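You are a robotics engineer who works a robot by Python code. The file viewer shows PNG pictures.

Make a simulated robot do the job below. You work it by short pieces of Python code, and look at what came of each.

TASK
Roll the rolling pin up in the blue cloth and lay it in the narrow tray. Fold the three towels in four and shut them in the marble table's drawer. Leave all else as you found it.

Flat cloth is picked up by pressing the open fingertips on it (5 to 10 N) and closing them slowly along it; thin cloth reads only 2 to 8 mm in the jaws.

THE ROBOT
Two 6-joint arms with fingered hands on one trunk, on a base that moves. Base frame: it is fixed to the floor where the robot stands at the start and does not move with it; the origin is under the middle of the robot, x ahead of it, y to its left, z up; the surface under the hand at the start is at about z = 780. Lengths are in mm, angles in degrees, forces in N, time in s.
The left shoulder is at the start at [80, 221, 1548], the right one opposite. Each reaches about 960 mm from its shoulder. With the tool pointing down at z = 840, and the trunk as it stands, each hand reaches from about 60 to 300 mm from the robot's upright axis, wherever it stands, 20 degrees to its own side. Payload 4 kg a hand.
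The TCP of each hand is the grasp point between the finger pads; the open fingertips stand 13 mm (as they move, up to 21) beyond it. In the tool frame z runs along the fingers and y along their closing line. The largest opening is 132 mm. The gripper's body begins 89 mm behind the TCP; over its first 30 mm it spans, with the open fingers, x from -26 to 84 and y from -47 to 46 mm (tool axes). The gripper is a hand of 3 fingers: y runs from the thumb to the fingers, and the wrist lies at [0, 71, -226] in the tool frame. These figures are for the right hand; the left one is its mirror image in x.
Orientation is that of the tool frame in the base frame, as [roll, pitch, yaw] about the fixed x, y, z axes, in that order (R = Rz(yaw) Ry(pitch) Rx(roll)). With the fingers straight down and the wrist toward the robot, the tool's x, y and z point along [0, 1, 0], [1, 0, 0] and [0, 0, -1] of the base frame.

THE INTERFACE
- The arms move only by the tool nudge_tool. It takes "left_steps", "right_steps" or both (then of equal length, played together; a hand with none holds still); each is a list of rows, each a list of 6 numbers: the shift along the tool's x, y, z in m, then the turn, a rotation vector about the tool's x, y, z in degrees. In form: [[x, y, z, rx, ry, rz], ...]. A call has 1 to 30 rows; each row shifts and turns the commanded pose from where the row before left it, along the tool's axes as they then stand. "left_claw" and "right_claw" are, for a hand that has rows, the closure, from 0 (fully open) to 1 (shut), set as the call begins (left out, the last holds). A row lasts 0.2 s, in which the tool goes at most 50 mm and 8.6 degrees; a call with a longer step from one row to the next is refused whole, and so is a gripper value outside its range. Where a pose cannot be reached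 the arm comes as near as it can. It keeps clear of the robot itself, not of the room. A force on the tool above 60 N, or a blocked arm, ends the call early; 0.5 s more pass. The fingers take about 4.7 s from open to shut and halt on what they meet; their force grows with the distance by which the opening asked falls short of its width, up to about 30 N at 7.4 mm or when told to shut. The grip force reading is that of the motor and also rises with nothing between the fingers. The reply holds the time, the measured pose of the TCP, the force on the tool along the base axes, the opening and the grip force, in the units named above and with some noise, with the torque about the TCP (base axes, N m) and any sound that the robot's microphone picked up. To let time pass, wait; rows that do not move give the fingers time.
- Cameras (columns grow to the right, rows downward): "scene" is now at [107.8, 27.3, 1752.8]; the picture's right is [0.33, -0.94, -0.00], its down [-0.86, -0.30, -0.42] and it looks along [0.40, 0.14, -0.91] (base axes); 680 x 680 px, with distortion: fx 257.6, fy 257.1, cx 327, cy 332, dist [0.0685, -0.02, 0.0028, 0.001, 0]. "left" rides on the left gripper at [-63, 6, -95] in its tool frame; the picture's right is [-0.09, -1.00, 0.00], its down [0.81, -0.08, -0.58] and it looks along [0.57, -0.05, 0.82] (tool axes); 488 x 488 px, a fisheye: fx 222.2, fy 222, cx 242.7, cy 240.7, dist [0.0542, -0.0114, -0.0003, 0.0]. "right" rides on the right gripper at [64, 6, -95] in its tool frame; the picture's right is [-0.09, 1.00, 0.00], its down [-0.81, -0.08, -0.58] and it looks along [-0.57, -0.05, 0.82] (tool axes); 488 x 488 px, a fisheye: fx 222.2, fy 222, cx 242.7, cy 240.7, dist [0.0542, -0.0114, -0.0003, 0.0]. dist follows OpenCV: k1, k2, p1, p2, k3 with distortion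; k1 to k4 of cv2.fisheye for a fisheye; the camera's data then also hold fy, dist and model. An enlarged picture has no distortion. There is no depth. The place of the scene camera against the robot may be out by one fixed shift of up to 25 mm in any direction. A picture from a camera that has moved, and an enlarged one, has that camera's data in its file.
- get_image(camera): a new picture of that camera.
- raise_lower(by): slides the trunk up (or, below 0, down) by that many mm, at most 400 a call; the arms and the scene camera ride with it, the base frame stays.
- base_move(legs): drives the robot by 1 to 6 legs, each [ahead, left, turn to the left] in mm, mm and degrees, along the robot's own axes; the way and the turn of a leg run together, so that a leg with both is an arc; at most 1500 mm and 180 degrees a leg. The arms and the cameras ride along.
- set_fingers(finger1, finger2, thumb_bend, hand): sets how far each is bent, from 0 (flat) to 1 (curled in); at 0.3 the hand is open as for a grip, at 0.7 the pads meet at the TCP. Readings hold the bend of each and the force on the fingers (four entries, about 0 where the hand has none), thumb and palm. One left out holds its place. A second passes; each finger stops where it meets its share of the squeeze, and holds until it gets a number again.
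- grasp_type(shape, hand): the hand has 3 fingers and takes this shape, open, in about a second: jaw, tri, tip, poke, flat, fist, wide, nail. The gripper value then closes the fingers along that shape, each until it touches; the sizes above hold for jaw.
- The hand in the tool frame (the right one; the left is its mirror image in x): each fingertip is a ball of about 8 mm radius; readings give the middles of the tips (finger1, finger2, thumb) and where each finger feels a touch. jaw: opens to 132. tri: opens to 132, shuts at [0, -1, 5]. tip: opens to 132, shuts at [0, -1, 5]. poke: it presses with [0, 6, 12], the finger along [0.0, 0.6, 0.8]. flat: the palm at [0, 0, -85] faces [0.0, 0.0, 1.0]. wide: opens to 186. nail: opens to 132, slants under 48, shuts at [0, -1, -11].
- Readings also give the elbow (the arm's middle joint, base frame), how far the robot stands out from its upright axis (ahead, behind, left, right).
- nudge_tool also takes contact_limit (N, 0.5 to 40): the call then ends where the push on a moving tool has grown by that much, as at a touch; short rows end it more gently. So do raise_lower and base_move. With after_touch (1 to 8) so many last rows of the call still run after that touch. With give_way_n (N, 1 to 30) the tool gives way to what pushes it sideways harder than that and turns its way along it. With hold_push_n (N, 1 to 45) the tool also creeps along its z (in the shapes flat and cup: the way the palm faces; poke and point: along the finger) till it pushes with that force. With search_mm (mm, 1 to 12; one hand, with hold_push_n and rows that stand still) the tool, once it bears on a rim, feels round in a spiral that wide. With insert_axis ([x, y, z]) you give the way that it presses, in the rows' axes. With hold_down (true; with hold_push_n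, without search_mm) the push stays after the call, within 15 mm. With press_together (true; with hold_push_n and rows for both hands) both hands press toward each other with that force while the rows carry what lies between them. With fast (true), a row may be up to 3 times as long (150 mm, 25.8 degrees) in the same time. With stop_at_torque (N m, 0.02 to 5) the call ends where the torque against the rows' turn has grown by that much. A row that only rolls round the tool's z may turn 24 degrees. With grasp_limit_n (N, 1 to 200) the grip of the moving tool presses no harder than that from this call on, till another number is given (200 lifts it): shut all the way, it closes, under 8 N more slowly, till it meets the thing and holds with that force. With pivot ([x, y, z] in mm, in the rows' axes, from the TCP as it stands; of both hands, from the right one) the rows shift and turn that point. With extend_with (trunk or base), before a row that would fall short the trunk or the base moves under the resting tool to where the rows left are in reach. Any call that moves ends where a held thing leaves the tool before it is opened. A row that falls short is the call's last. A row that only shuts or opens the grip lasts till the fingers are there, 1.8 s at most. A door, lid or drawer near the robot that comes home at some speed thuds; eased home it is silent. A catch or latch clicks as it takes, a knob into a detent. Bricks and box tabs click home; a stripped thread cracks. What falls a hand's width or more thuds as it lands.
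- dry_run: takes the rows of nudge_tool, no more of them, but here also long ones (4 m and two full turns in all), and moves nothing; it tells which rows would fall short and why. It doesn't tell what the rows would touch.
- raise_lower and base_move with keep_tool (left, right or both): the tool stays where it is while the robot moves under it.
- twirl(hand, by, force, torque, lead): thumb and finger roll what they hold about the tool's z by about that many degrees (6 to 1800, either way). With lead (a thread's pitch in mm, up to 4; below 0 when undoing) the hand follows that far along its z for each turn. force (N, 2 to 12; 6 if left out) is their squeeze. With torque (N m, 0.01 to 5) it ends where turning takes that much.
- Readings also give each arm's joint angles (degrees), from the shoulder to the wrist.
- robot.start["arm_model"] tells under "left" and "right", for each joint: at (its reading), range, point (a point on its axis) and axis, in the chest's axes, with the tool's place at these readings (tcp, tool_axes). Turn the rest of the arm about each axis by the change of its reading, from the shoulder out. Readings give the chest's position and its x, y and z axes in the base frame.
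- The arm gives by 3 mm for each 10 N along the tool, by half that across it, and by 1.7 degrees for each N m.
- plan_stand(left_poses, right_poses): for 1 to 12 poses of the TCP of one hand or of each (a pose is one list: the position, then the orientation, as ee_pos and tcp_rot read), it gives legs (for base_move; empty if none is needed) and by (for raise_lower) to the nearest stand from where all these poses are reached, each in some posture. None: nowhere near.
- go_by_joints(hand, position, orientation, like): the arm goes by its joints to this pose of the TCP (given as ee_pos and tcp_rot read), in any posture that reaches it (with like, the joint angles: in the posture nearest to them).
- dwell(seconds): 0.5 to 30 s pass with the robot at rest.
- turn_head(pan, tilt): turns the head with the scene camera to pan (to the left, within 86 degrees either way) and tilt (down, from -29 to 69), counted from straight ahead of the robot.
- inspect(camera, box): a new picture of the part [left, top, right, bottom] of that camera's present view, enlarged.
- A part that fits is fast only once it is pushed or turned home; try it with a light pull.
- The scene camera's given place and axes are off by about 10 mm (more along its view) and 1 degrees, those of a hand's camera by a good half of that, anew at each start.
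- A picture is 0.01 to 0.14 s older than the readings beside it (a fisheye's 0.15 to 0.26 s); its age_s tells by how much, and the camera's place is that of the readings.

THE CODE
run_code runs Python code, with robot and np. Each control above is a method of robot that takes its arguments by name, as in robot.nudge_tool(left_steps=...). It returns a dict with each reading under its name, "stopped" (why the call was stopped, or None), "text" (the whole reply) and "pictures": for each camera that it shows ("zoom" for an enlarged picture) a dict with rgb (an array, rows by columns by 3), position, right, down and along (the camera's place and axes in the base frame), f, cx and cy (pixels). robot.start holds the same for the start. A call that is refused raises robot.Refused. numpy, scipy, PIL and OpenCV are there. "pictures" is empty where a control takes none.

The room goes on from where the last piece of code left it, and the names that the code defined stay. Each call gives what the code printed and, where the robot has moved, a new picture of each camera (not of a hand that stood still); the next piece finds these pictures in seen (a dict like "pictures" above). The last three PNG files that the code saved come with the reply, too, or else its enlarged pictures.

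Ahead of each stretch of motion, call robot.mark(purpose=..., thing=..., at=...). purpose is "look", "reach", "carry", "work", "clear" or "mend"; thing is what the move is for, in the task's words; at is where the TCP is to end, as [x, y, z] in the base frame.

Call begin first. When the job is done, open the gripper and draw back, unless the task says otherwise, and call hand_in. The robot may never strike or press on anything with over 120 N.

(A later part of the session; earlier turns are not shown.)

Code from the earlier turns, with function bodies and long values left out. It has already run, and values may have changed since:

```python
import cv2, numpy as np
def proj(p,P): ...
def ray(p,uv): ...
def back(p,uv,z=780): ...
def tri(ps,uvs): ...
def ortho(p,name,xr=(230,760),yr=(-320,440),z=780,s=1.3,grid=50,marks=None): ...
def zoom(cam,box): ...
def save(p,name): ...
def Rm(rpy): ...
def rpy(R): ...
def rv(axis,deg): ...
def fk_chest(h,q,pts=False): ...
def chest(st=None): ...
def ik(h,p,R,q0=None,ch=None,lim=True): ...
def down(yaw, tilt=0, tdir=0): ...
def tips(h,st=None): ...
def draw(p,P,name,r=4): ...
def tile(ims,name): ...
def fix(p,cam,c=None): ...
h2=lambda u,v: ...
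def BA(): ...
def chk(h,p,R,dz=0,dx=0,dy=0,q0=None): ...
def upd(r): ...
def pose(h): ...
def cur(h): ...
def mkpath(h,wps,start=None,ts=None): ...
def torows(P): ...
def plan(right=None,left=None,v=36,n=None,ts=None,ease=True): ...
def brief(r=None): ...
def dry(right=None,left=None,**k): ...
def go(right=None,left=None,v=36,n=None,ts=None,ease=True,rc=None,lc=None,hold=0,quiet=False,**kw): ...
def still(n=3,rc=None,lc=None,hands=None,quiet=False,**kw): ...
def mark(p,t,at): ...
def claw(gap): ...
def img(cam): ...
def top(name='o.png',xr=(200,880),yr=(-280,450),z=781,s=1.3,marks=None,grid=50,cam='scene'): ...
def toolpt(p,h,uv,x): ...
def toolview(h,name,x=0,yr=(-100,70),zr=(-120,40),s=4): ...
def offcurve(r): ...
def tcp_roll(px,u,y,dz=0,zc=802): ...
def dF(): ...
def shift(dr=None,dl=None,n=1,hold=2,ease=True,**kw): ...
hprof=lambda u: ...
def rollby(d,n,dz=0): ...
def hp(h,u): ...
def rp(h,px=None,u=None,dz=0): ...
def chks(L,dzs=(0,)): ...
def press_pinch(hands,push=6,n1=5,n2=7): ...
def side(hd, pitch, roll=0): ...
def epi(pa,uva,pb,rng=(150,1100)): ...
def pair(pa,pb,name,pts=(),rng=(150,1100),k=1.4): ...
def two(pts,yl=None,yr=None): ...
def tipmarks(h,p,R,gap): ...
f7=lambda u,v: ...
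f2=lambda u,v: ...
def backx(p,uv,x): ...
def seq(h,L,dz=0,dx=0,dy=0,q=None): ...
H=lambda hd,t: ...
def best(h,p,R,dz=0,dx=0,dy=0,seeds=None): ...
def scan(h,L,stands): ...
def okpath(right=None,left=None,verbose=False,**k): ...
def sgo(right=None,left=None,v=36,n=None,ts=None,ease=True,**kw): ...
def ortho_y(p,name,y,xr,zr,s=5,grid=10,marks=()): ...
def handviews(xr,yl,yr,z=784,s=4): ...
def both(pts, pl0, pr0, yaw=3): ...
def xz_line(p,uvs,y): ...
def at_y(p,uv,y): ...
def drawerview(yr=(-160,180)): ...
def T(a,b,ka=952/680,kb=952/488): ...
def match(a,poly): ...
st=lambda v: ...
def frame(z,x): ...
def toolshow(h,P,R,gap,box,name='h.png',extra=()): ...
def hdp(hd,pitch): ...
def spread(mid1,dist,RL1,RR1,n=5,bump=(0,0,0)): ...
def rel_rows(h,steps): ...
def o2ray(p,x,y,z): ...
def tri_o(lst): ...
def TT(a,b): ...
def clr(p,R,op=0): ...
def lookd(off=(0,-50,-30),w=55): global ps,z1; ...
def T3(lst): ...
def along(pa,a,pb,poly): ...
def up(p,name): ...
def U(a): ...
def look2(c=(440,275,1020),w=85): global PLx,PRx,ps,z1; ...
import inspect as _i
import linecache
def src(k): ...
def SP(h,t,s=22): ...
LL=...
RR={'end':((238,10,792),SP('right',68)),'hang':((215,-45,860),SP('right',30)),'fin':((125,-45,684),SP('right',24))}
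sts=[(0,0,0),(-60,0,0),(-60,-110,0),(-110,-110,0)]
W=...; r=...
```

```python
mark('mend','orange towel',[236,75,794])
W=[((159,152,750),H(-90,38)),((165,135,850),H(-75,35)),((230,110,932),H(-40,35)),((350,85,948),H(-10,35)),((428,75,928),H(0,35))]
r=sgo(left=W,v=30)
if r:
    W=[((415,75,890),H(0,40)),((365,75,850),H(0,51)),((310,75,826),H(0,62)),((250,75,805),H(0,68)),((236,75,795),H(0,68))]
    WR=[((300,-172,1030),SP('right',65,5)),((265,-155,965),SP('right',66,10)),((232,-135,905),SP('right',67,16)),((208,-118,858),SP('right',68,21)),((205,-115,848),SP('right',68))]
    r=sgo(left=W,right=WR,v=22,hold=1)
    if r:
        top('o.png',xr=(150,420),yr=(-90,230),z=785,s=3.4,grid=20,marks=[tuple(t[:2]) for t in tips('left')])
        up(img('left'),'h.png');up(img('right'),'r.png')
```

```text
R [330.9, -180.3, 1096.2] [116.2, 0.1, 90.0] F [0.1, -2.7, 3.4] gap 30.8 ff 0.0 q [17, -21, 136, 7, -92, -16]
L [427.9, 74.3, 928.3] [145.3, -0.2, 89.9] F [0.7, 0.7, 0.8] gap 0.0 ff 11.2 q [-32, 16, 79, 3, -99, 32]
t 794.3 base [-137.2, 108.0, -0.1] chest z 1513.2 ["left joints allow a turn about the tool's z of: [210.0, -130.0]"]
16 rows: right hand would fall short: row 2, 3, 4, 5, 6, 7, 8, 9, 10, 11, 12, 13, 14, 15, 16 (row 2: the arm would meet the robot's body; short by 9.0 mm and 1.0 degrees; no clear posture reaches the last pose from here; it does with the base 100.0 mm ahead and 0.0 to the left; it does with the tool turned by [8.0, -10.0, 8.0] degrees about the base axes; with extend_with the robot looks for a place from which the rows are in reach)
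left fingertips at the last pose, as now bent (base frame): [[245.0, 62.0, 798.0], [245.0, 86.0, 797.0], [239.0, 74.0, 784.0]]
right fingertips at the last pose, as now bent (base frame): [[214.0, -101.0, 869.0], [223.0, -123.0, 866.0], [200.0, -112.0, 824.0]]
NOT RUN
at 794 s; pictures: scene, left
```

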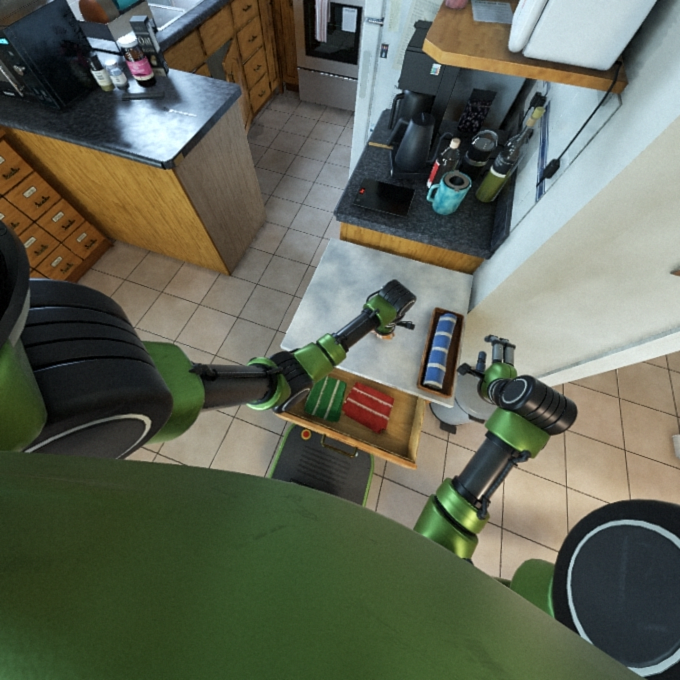

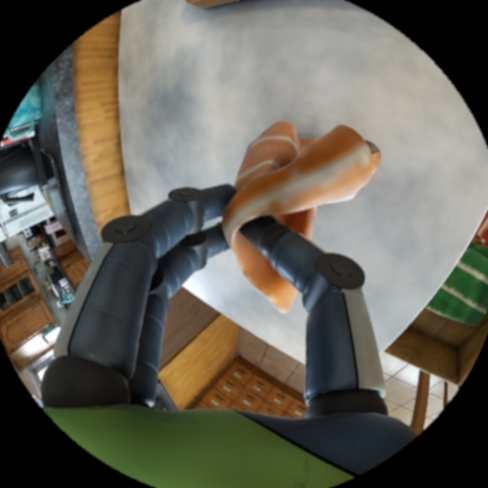

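```python
for dx in (110,130):
  for y0 in (75,):
    o=np.array([dx,0,0])
    WR=[(np.array(p)+o,R) for p,R in [((212,-150,960),SP('right',66,10)),((205,y0-130,812),SP('right',68)),((238,y0-65,790),SP('right',68)),((235,y0-65,860),SP('right',50)),((215,-45,880),SP('right',34)),((200,-45,780),SP('right',28)),((125,-45,684),SP('right',24))]]
    print(dx,y0,okpath(right=WR,verbose=False))
```

```text
25 rows: right hand would fall short: row 2, 3, 4, 5, 6, 7, 8, 9, 16, 17, 18 (row 2: the arm would meet the robot's body; short by 15.0 mm and 1.0 degrees; another posture of the arm reaches the last pose; with extend_with the robot looks for a place from which the rows are in reach)
right fingertips at the last pose, as now bent (base frame): [[257.0, -31.0, 693.0], [261.0, -53.0, 685.0], [215.0, -42.0, 671.0]]
110 75 False
130 75 True
at 794 s; pictures: scene
```

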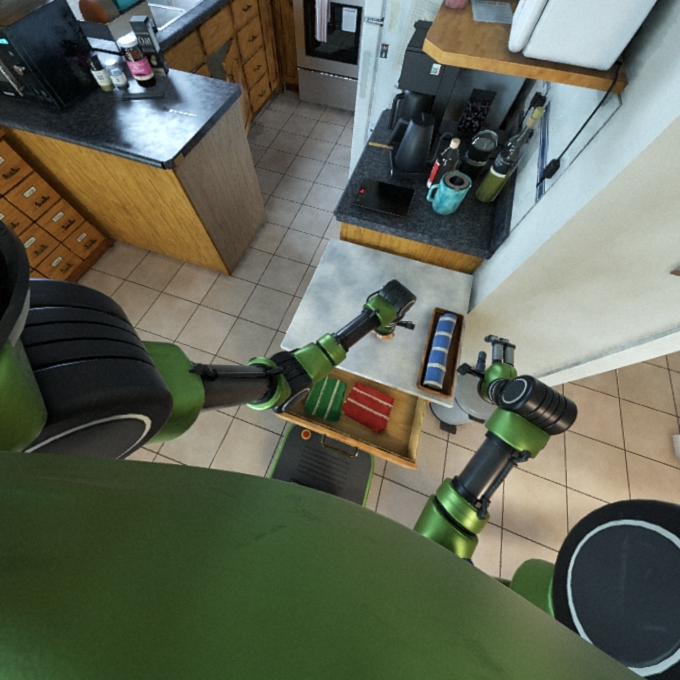

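```python
o=np.array([135,0,0])
WL=[(np.array(p)+o,R) for p,R in [((245,75,830),H(0,58)),((236,75,795),H(0,68)),((238,140,790),SP('left',68)),((235,140,860),SP('left',50)),((215,85,880),SP('left',34)),((200,85,780),SP('left',28)),((125,85,684),SP('left',24))]]
ok=okpath(left=WL);print(ok)
if ok:
    r=sgo(left=[((424,75,895),H(0,39)),((405,75,860),H(0,48)),((380,75,832),H(0,58))],v=20)
    if r:
        r=upd(robot.base_move(legs=[[-135,0,0]]));brief(r)
        lookd(off=(50,0,-40),w=45)
```

```text
True
R [331.0, -180.1, 1096.2] [116.2, 0.1, 90.0] F [-0.1, -2.9, 3.7] gap 30.8 ff 0.0 q [17, -21, 136, 7, -92, -15]
L [381.3, 73.9, 831.6] [121.9, 0.2, 90.3] F [1.2, 0.0, 2.9] gap 0.0 ff 11.1 q [-42, 4, 70, -14, -61, 47]
t 796.6 base [-137.2, 108.0, -0.1] chest z 1513.2 ["left joints allow a turn about the tool's z of: [240.0, -80.0]"]
R [194.3, -180.4, 1095.8] [116.2, 0.1, 90.0] F [0.0, -2.1, 3.8] gap 30.8 ff 0.2 q [17, -21, 136, 7, -92, -15]
L [244.2, 74.1, 830.9] [122.0, 0.2, 90.2] F [0.7, 0.0, 1.8] gap 0.0 ff 10.9 q [-42, 4, 70, -14, -61, 47]
t 799.1 base [-278.9, 107.0, -0.1] chest z 1513.2 []
at 799 s; pictures: scene, right, left, z.png, h.png
```

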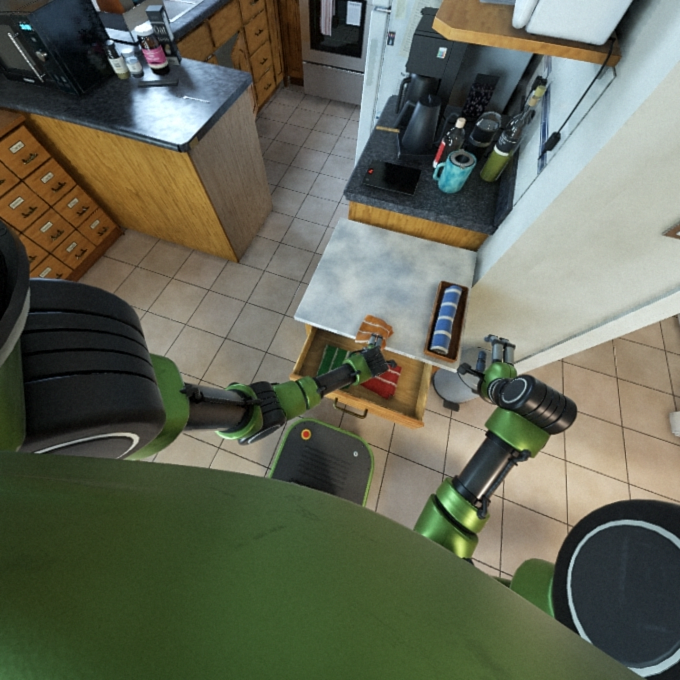

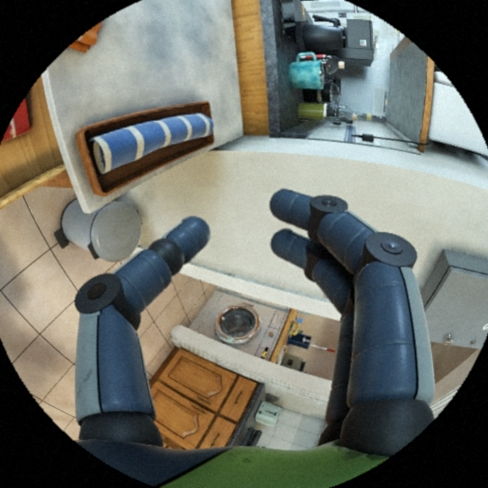

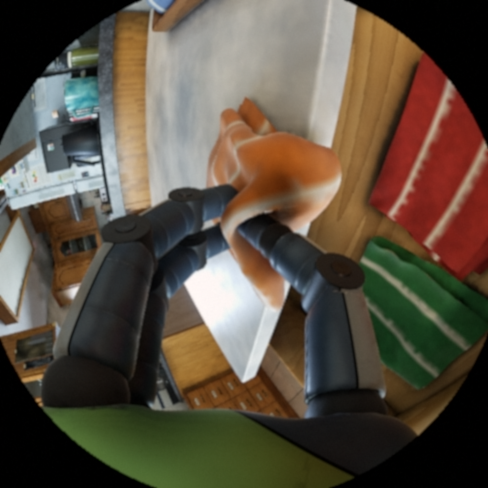

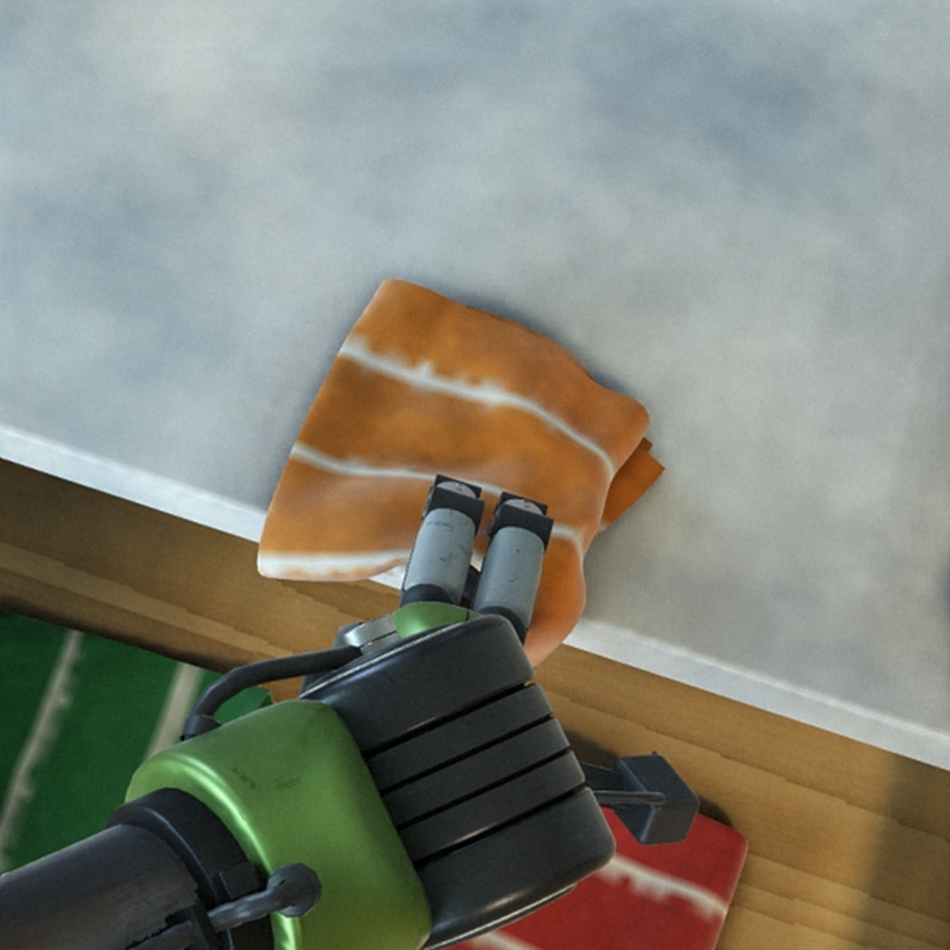

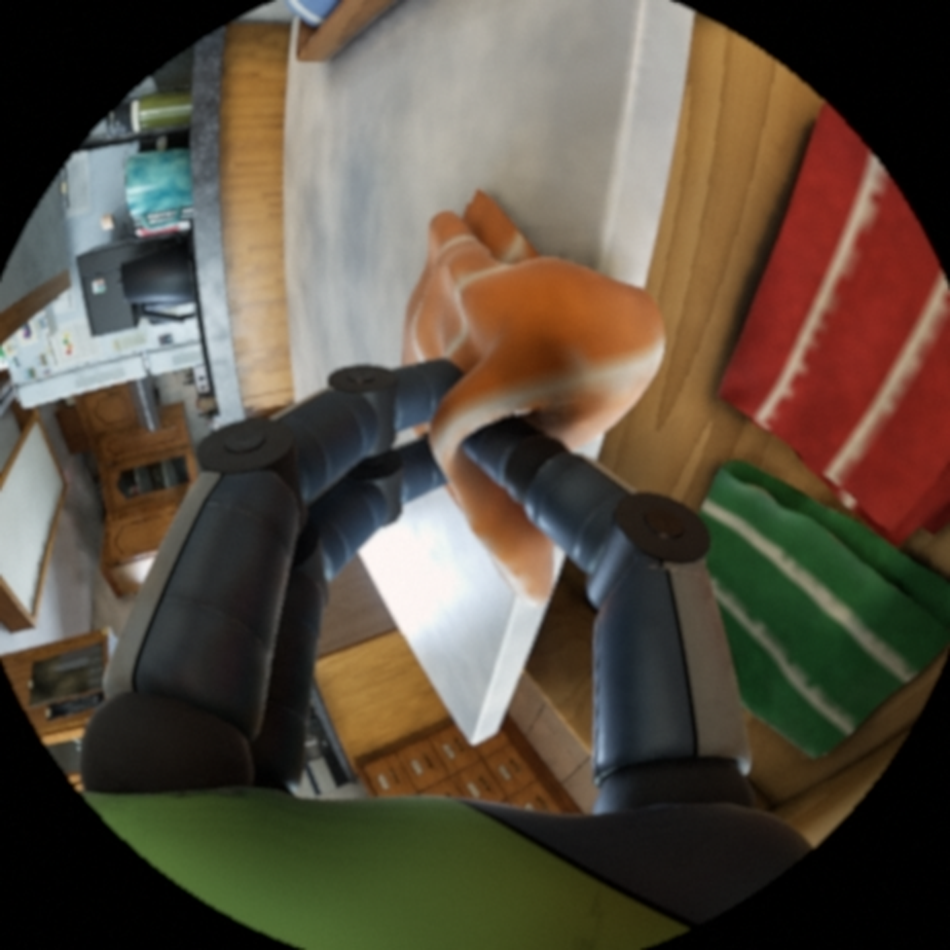

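```python
mark('mend','orange towel',[200,-85,812])
WR=[((205,-160,985),SP('right',66,10)),((204,-120,880),SP('right',68,20)),((200,-85,812),SP('right',68))]
r=sgo(right=WR,v=34,rc=claw(40),hold=1)
if r:
    PR1=fix(img('right'),'right');u=proj(PR1,[(250,30,795)])[0];print(u,PR1['position'])
    ZR1=fix(zoom('right',[max(0,int(u[0]-80)),max(0,int(u[1]-80)),int(u[0]+80),max(0,int(u[1]-80))+160]),'right');up(ZR1,'r.png')
    ZL1=fix(zoom('left',[190,80,370,260]),'left');up(ZL1,'h.png')
```

```text
R [199.6, -84.7, 812.3] [110.4, -7.9, 110.5] F [0.1, -2.3, 3.9] gap 40.2 ff 0.0 q [14, -15, 79, 31, -47, -50]
L [243.3, 74.2, 831.3] [122.0, 0.2, 90.2] F [1.2, 0.2, 1.8] gap 0.0 ff 11.4 q [-42, 4, 70, -14, -61, 47]
t 802.4 base [-278.9, 107.0, -0.1] chest z 1513.2 ["right joints allow a turn about the tool's z of: [200.0, -50.0]"]
[230.9  67.4] [103.3 -64.3 860.1]
at 802 s; pictures: scene, right, r.png, h.png
```

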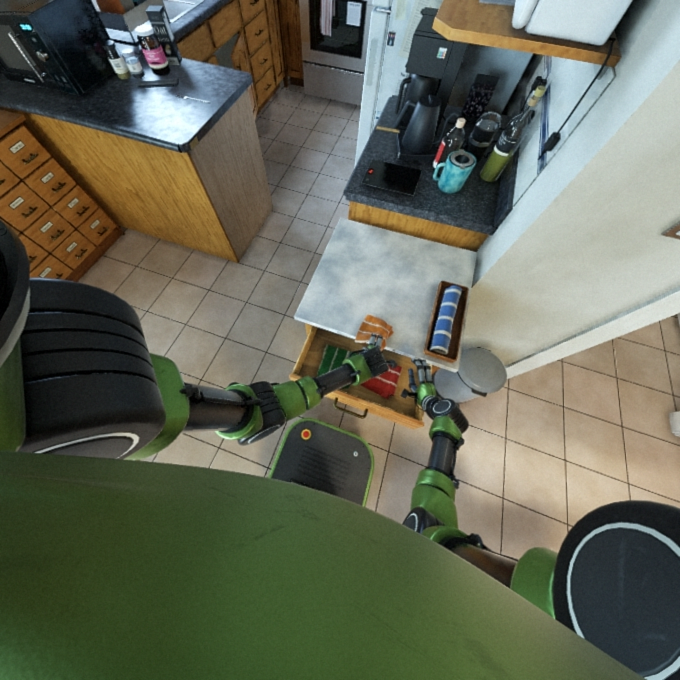

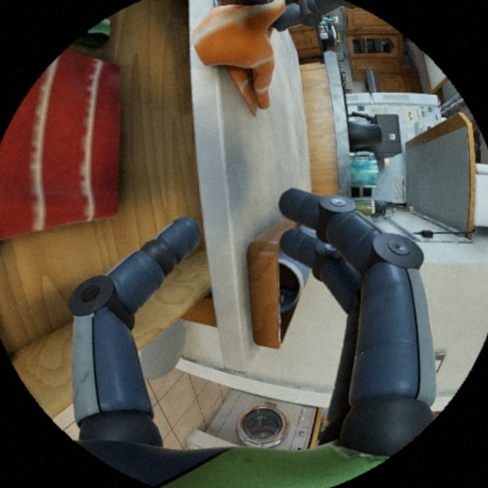

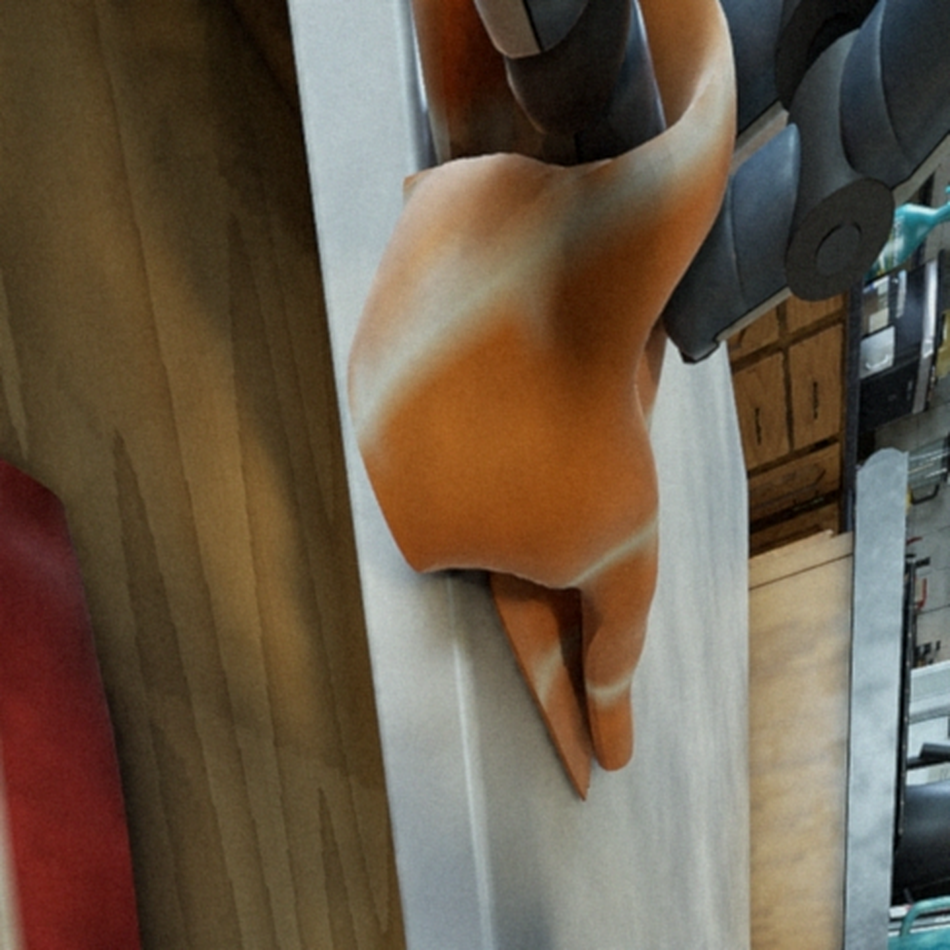

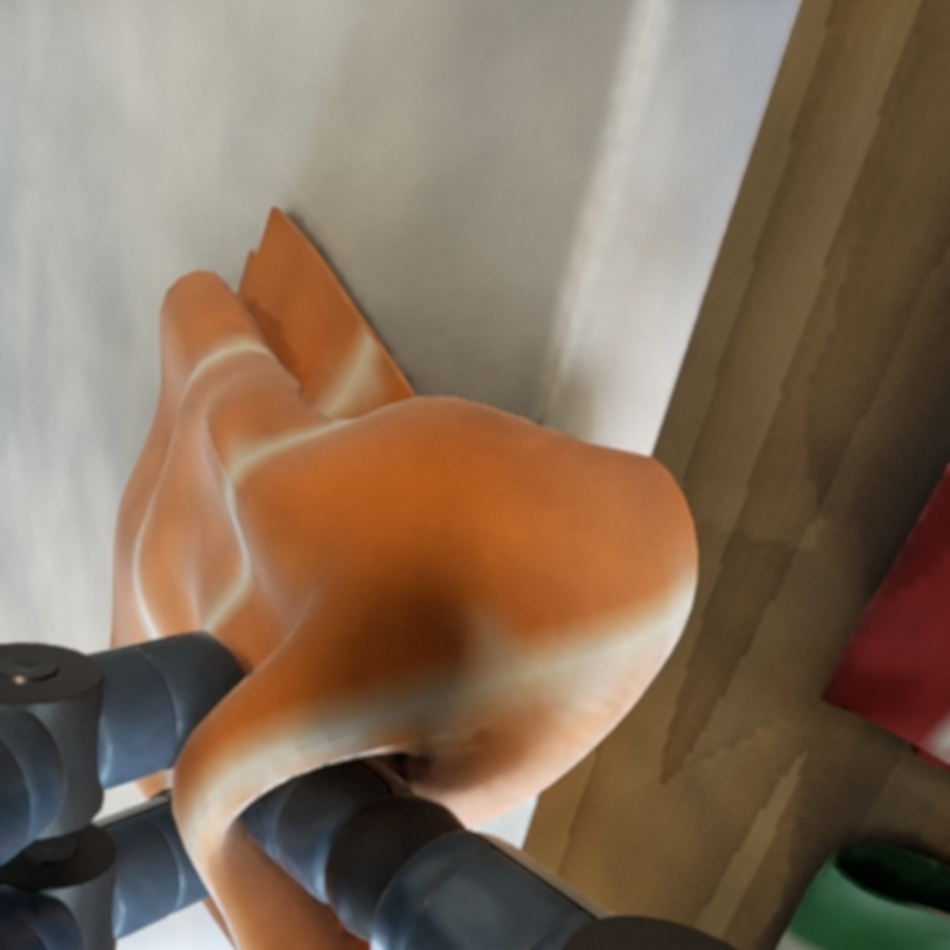

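```python
print('stripe end',T3([(ZR1,(362,445)),(ZL1,(695,570))]))
print('side edge',T3([(ZR1,(420,570)),(ZL1,(655,458))]))
print('corner',T3([(ZR1,(585,798)),(ZL1,(275,208))]))
print('ridge end',T3([(ZR1,(612,768)),(ZL1,(197,272))]))
print('stripe2',T3([(ZR1,(540,700)),(ZL1,(368,335))]))
for x in (225,235,245,255): print(x,backx(ZR1,[np.array((405,178))*ZR1['rgb'].shape[1]/950],x) if False else '')
d=ray(ZR1,[np.array((405,178))*ZR1['rgb'].shape[1]/950]);print(d)
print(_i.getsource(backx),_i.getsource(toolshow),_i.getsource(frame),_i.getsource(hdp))
p=top('o.png',xr=(170,400),yr=(-40,200),z=790,s=4,grid=20,marks=[tuple(t[:2]) for t in tips('left')])
```

```text
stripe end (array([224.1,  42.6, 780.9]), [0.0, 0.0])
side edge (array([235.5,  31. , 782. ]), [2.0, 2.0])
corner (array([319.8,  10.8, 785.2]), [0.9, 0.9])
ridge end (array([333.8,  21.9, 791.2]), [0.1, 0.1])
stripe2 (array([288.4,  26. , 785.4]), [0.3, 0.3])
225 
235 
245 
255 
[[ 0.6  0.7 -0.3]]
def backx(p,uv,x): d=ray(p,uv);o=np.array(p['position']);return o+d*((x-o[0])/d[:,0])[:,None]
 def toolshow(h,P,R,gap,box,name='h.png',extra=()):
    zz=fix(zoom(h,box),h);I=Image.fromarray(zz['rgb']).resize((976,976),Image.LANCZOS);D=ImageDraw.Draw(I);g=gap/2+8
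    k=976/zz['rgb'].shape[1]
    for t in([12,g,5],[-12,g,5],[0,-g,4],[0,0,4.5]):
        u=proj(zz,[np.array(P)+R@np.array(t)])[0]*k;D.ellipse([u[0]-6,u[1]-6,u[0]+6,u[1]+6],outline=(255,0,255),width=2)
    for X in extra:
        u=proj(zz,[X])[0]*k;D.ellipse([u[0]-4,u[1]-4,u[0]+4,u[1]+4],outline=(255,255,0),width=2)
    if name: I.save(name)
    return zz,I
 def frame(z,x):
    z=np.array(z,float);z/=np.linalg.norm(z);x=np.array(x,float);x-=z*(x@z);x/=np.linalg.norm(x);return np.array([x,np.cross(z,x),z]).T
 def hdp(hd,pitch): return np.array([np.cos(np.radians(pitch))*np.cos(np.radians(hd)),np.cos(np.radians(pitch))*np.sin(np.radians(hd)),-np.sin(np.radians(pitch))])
at 802 s; pictures: o.png
```

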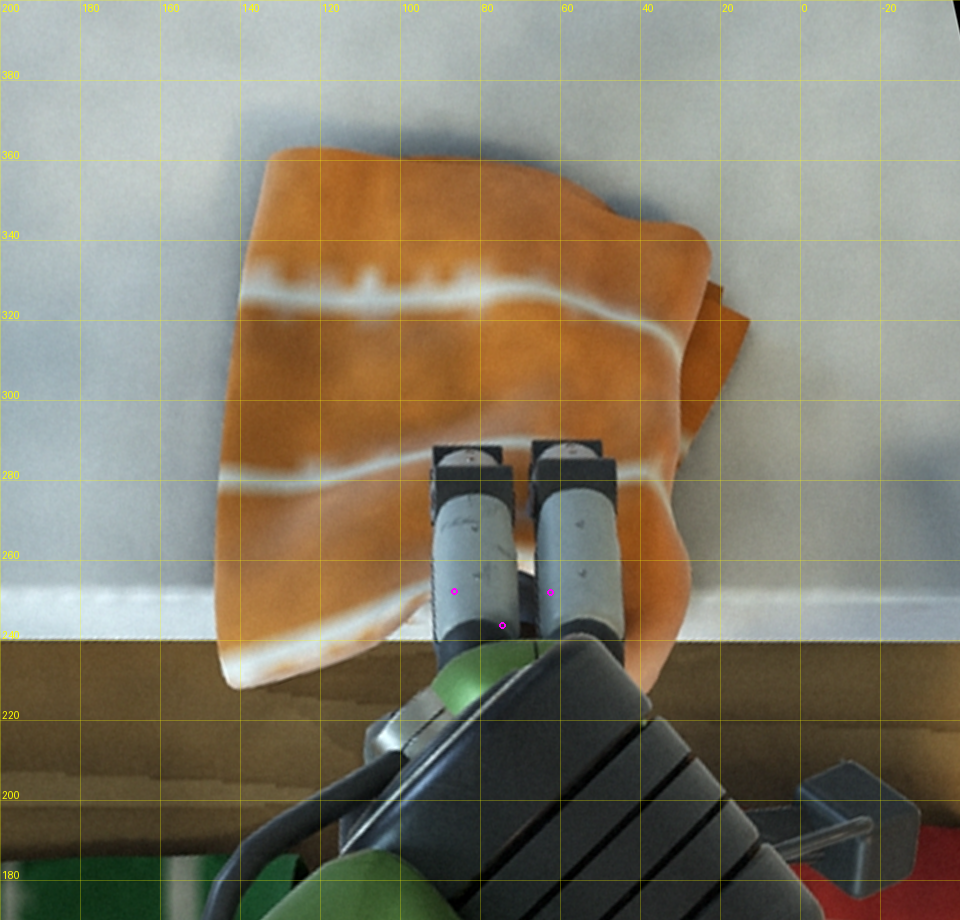

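```python
for dz in (70,100):
    o=np.array([0,0,dz])
    WL=[(np.array(p)+o,R) for p,R in [((275,100,900),H(10,42)),((297,200,940),H(50,36)),((297,280,930),H(90,34)),((297,262,885),H(90,38)),((297,205,840),H(90,44)),((297,135,808),H(90,38)),((297,110,810),H(90,30))]]
    print(dz,'left turn',okpath(left=WL))
    WL=[(np.array(p)+o,R) for p,R in [((200,234,800),SP('left',68,27)),((238,234,790),SP('left',68,27)),((330,234,950),SP('left',36,27)),((400,234,940),SP('left',36,27)),((240,234,830),SP('left',55,27)),((125,234,686),SP('left',24,27))]]
    WR=[(np.array(p)+o,R) for p,R in [((200,134,800),SP('right',68,27)),((238,134,790),SP('right',68,27)),((330,134,950),SP('right',36,27)),((400,134,940),SP('right',36,27)),((240,134,830),SP('right',55,27)),((125,134,686),SP('right',24,27))]]
    print(dz,'both',okpath(left=WL,right=WR,ts=[.15,.25,.45,.55,.8,1.]))
```

```text
70 left turn True
70 both True
100 left turn True
49 rows: left hand would fall short: row 13, 14 (row 13: joint 5 at its end (1 is at the shoulder); short by 4.0 mm and 1.0 degrees; another posture of the arm reaches the last pose; with extend_with the robot looks for a place from which the rows are in reach)
left fingertips at the last pose, as now bent (base frame): [[131.0, 220.0, 789.0], [135.0, 241.0, 778.0], [120.0, 231.0, 779.0]]
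right fingertips at the last pose, as now bent (base frame): [[150.0, 147.0, 799.0], [155.0, 126.0, 789.0], [100.0, 136.0, 771.0]]
100 both False
at 802 s; pictures: scene
```

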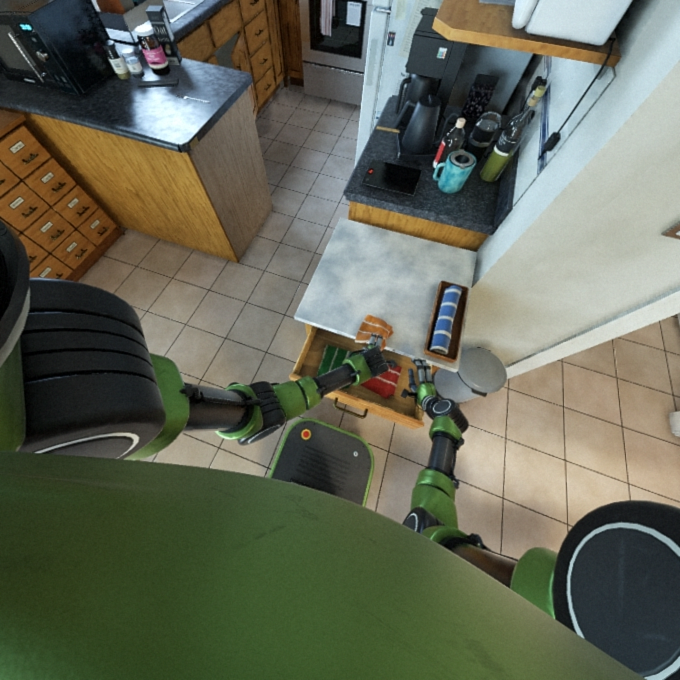

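```python
mark('mend','orange towel',[297,150,815])
r=upd(robot.raise_lower(by=-70,keep_tool='both'));brief(r)
WL=[((275,100,895),H(10,44)),((297,200,940),H(50,36)),((297,285,935),H(90,34))]
r=sgo(left=WL,v=30,hold=1)
if r:
    r=sgo(left=[((297,272,890),H(90,38)),((297,215,845),H(90,44)),((297,150,815),H(90,42))],v=20,hold=1)
    top('o.png',xr=(170,420),yr=(40,330),z=785,s=3.4,grid=20,marks=[tuple(t[:2]) for t in tips('left')])
    up(img('left'),'h.png');up(img('right'),'r.png')
```

```text
R [200.5, -84.6, 812.6] [110.4, -7.9, 110.5] F [-0.2, -2.2, 3.4] gap 40.2 ff 0.2 q [14, -20, 95, 26, -57, -43]
L [243.9, 74.6, 831.9] [122.0, 0.2, 90.2] F [1.1, -0.3, 2.4] gap 0.0 ff 10.7 q [-42, 0, 86, -12, -73, 44]
t 804.0 base [-278.9, 107.0, -0.1] chest z 1443.8 []
R [199.9, -84.1, 812.1] [110.4, -7.9, 110.5] F [0.1, -2.4, 3.3] gap 40.2 ff 0.1 q [14, -20, 95, 27, -57, -43]
L [296.4, 284.4, 934.4] [146.0, 0.0, -180.0] F [-0.4, 0.2, 1.5] gap 0.0 ff 11.1 q [-13, 20, 86, 6, -104, 104]
t 808.5 base [-278.9, 107.0, -0.1] chest z 1443.9 ["left joints allow a turn about the tool's z of: [20.0, -70.0]"]
R [199.9, -84.5, 812.0] [110.4, -7.9, 110.5] F [0.5, -2.0, 3.3] gap 40.2 ff 0.0 q [14, -20, 95, 27, -57, -43]
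L [297.2, 149.8, 815.0] [137.7, 0.0, -179.8] F [0.7, 0.5, 2.6] gap 0.0 ff 11.2 q [-30, 34, 40, -2, -76, 120]
t 811.8 base [-278.9, 107.0, -0.1] chest z 1443.9 ["left joints allow a turn about the tool's z of: [20.0, -40.0]"]
at 812 s; pictures: scene, left, o.png, h.png, r.png
```

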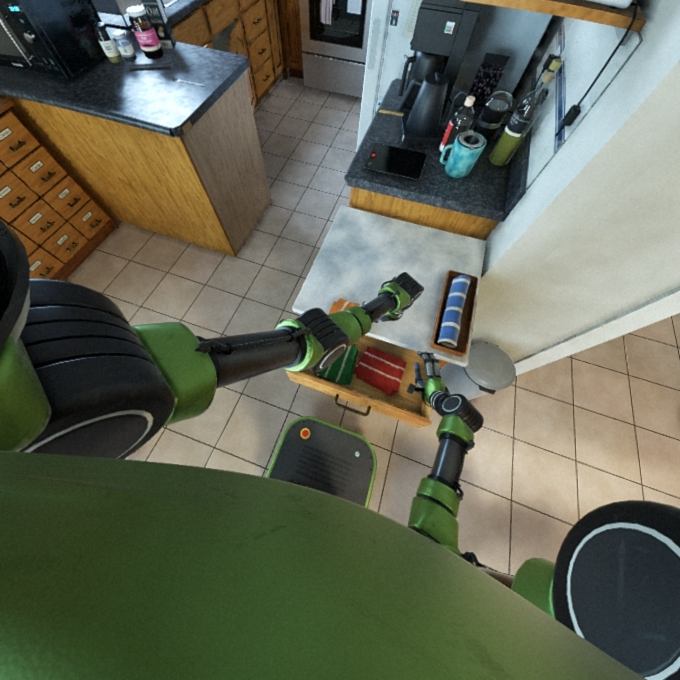

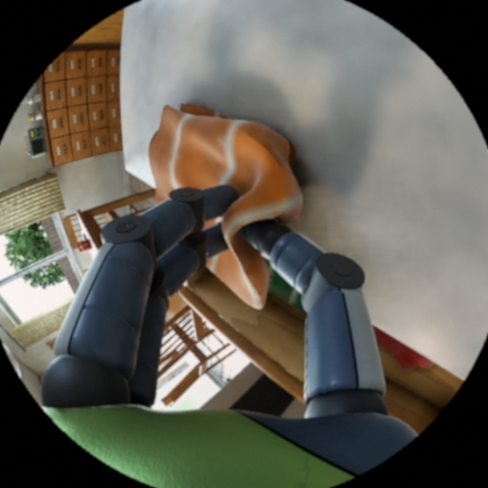

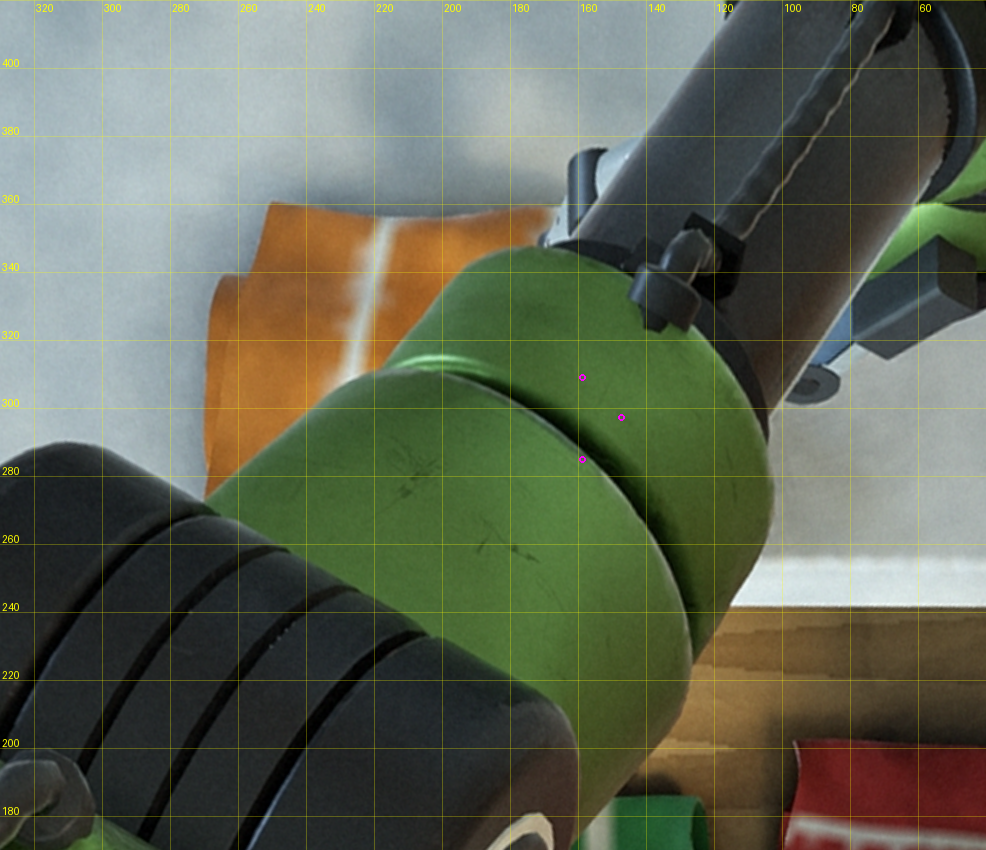

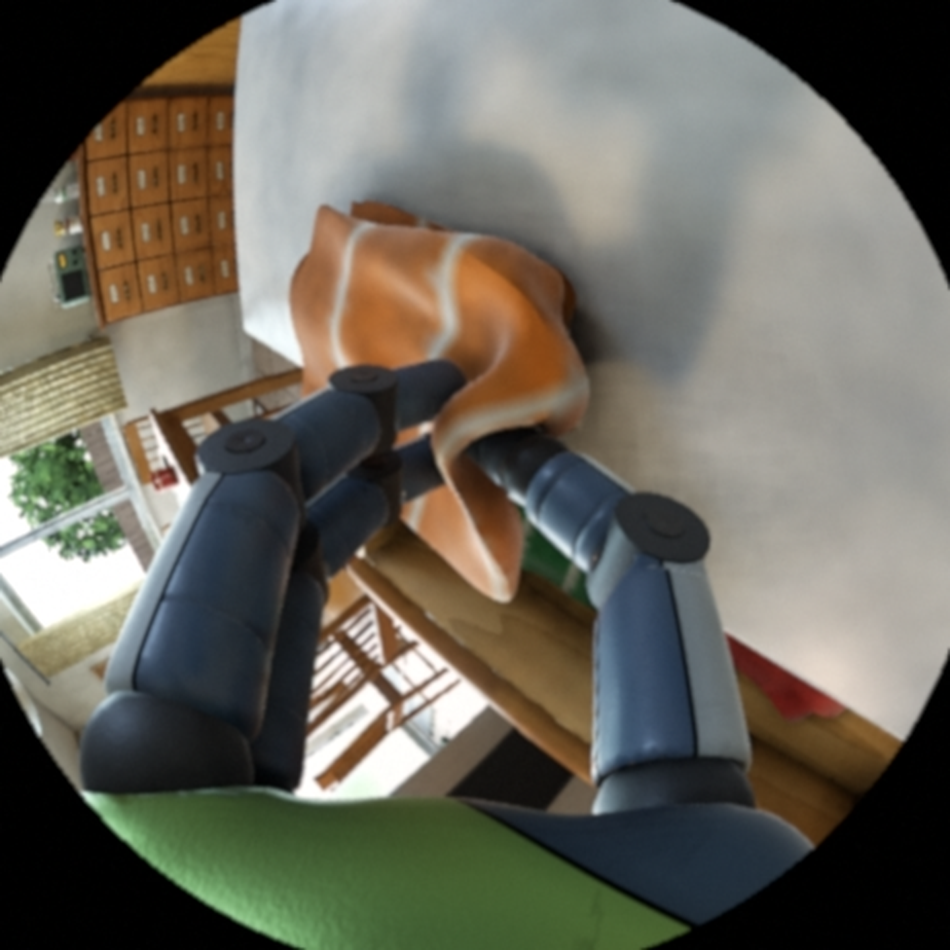

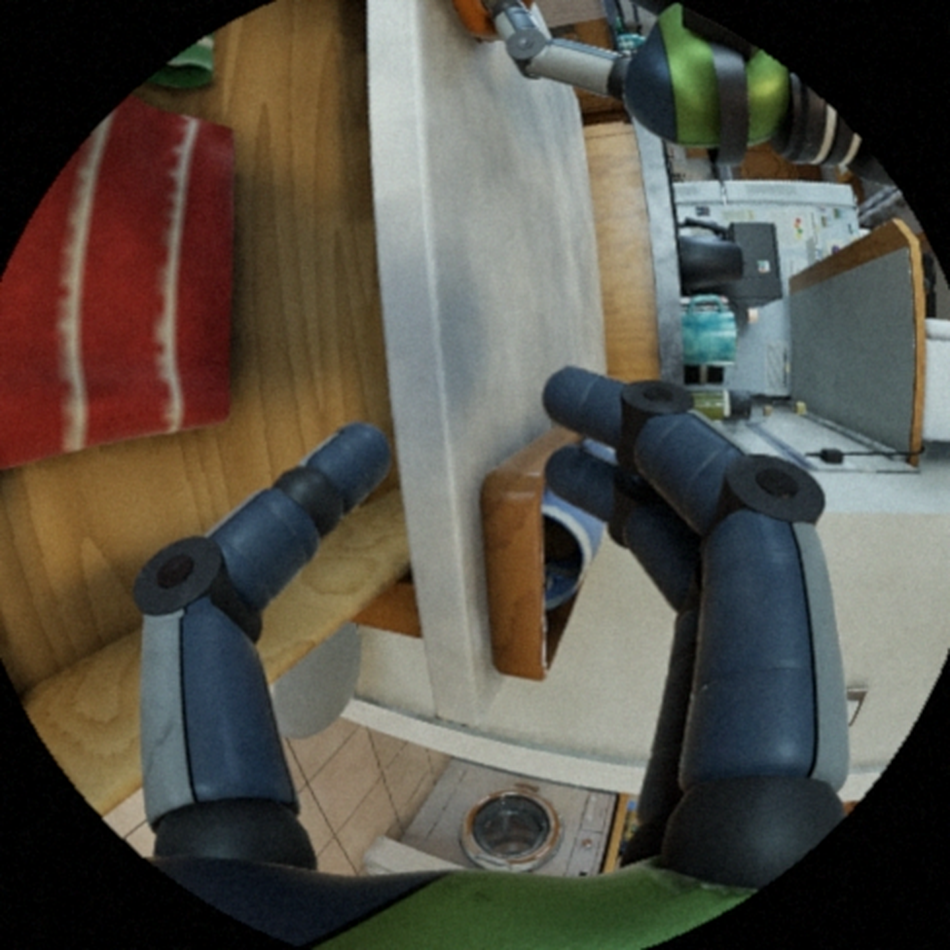

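```python
mark('mend','orange towel',[190,262,812])
r=sgo(left=[((297,140,809),H(90,34))],n=2,ease=False,quiet=True)
r=still(5,lc=claw(26));print(tips('left'))
r=sgo(left=[((297,122,811),H(90,30)),((296,106,818),H(90,28)),((290,104,862),H(86,28))],v=14,quiet=True)
r=sgo(left=[((255,170,890),H(40,36)),((205,250,865),SP('left',56,18)),((190,262,812),SP('left',68,27))],right=[((195,0,815),SP('right',68,24)),((192,70,812),SP('right',68,26)),((190,110,810),SP('right',68,27))],lc=claw(44),rc=claw(44),v=32,hold=1)
if r:
    top('o.png',xr=(170,420),yr=(40,330),z=783,s=3.4,grid=20,marks=[tuple(t[:2]) for h in('left','right') for t in tips(h)])
    PL2=fix(img('left'),'left');PR2=fix(img('right'),'right');up(PL2,'h.png');up(PR2,'r.png')
```

```text
R [199.9, -84.4, 812.0] [110.4, -7.9, 110.5] F [0.0, -2.4, 3.3] gap 40.2 ff 0.0 q [14, -20, 95, 27, -57, -43]
L [297.0, 140.0, 809.2] [146.2, 0.3, 179.8] F [0.7, 0.1, 3.0] gap 26.2 ff 0.1 q [-28, 31, 48, 6, -76, 116]
t 814.8 base [-278.9, 107.0, -0.1] chest z 1443.9 ["left joints allow a turn about the tool's z of: [30.0, -50.0]"]
[[308.9 160.1 817.7]
 [284.8 160.4 817.4]
 [297.9 123.9 793.9]]
R [189.7, 110.8, 810.6] [110.1, -9.9, 115.2] F [0.5, -2.8, 3.1] gap 43.8 ff 0.0 q [-28, -16, 92, 10, -46, 1]
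L [188.8, 263.0, 812.4] [109.9, 10.0, 64.9] F [1.3, -0.3, 1.9] gap 43.8 ff 0.0 q [9, -20, 95, 29, -57, -44]
t 822.0 base [-278.9, 107.0, -0.1] chest z 1443.9 ["left joints allow a turn about the tool's z of: [130.0, -200.0]", "right joints allow a turn about the tool's z of: [150.0, -180.0]"]
at 822 s; pictures: scene, right, left, o.png, h.png, r.png
```

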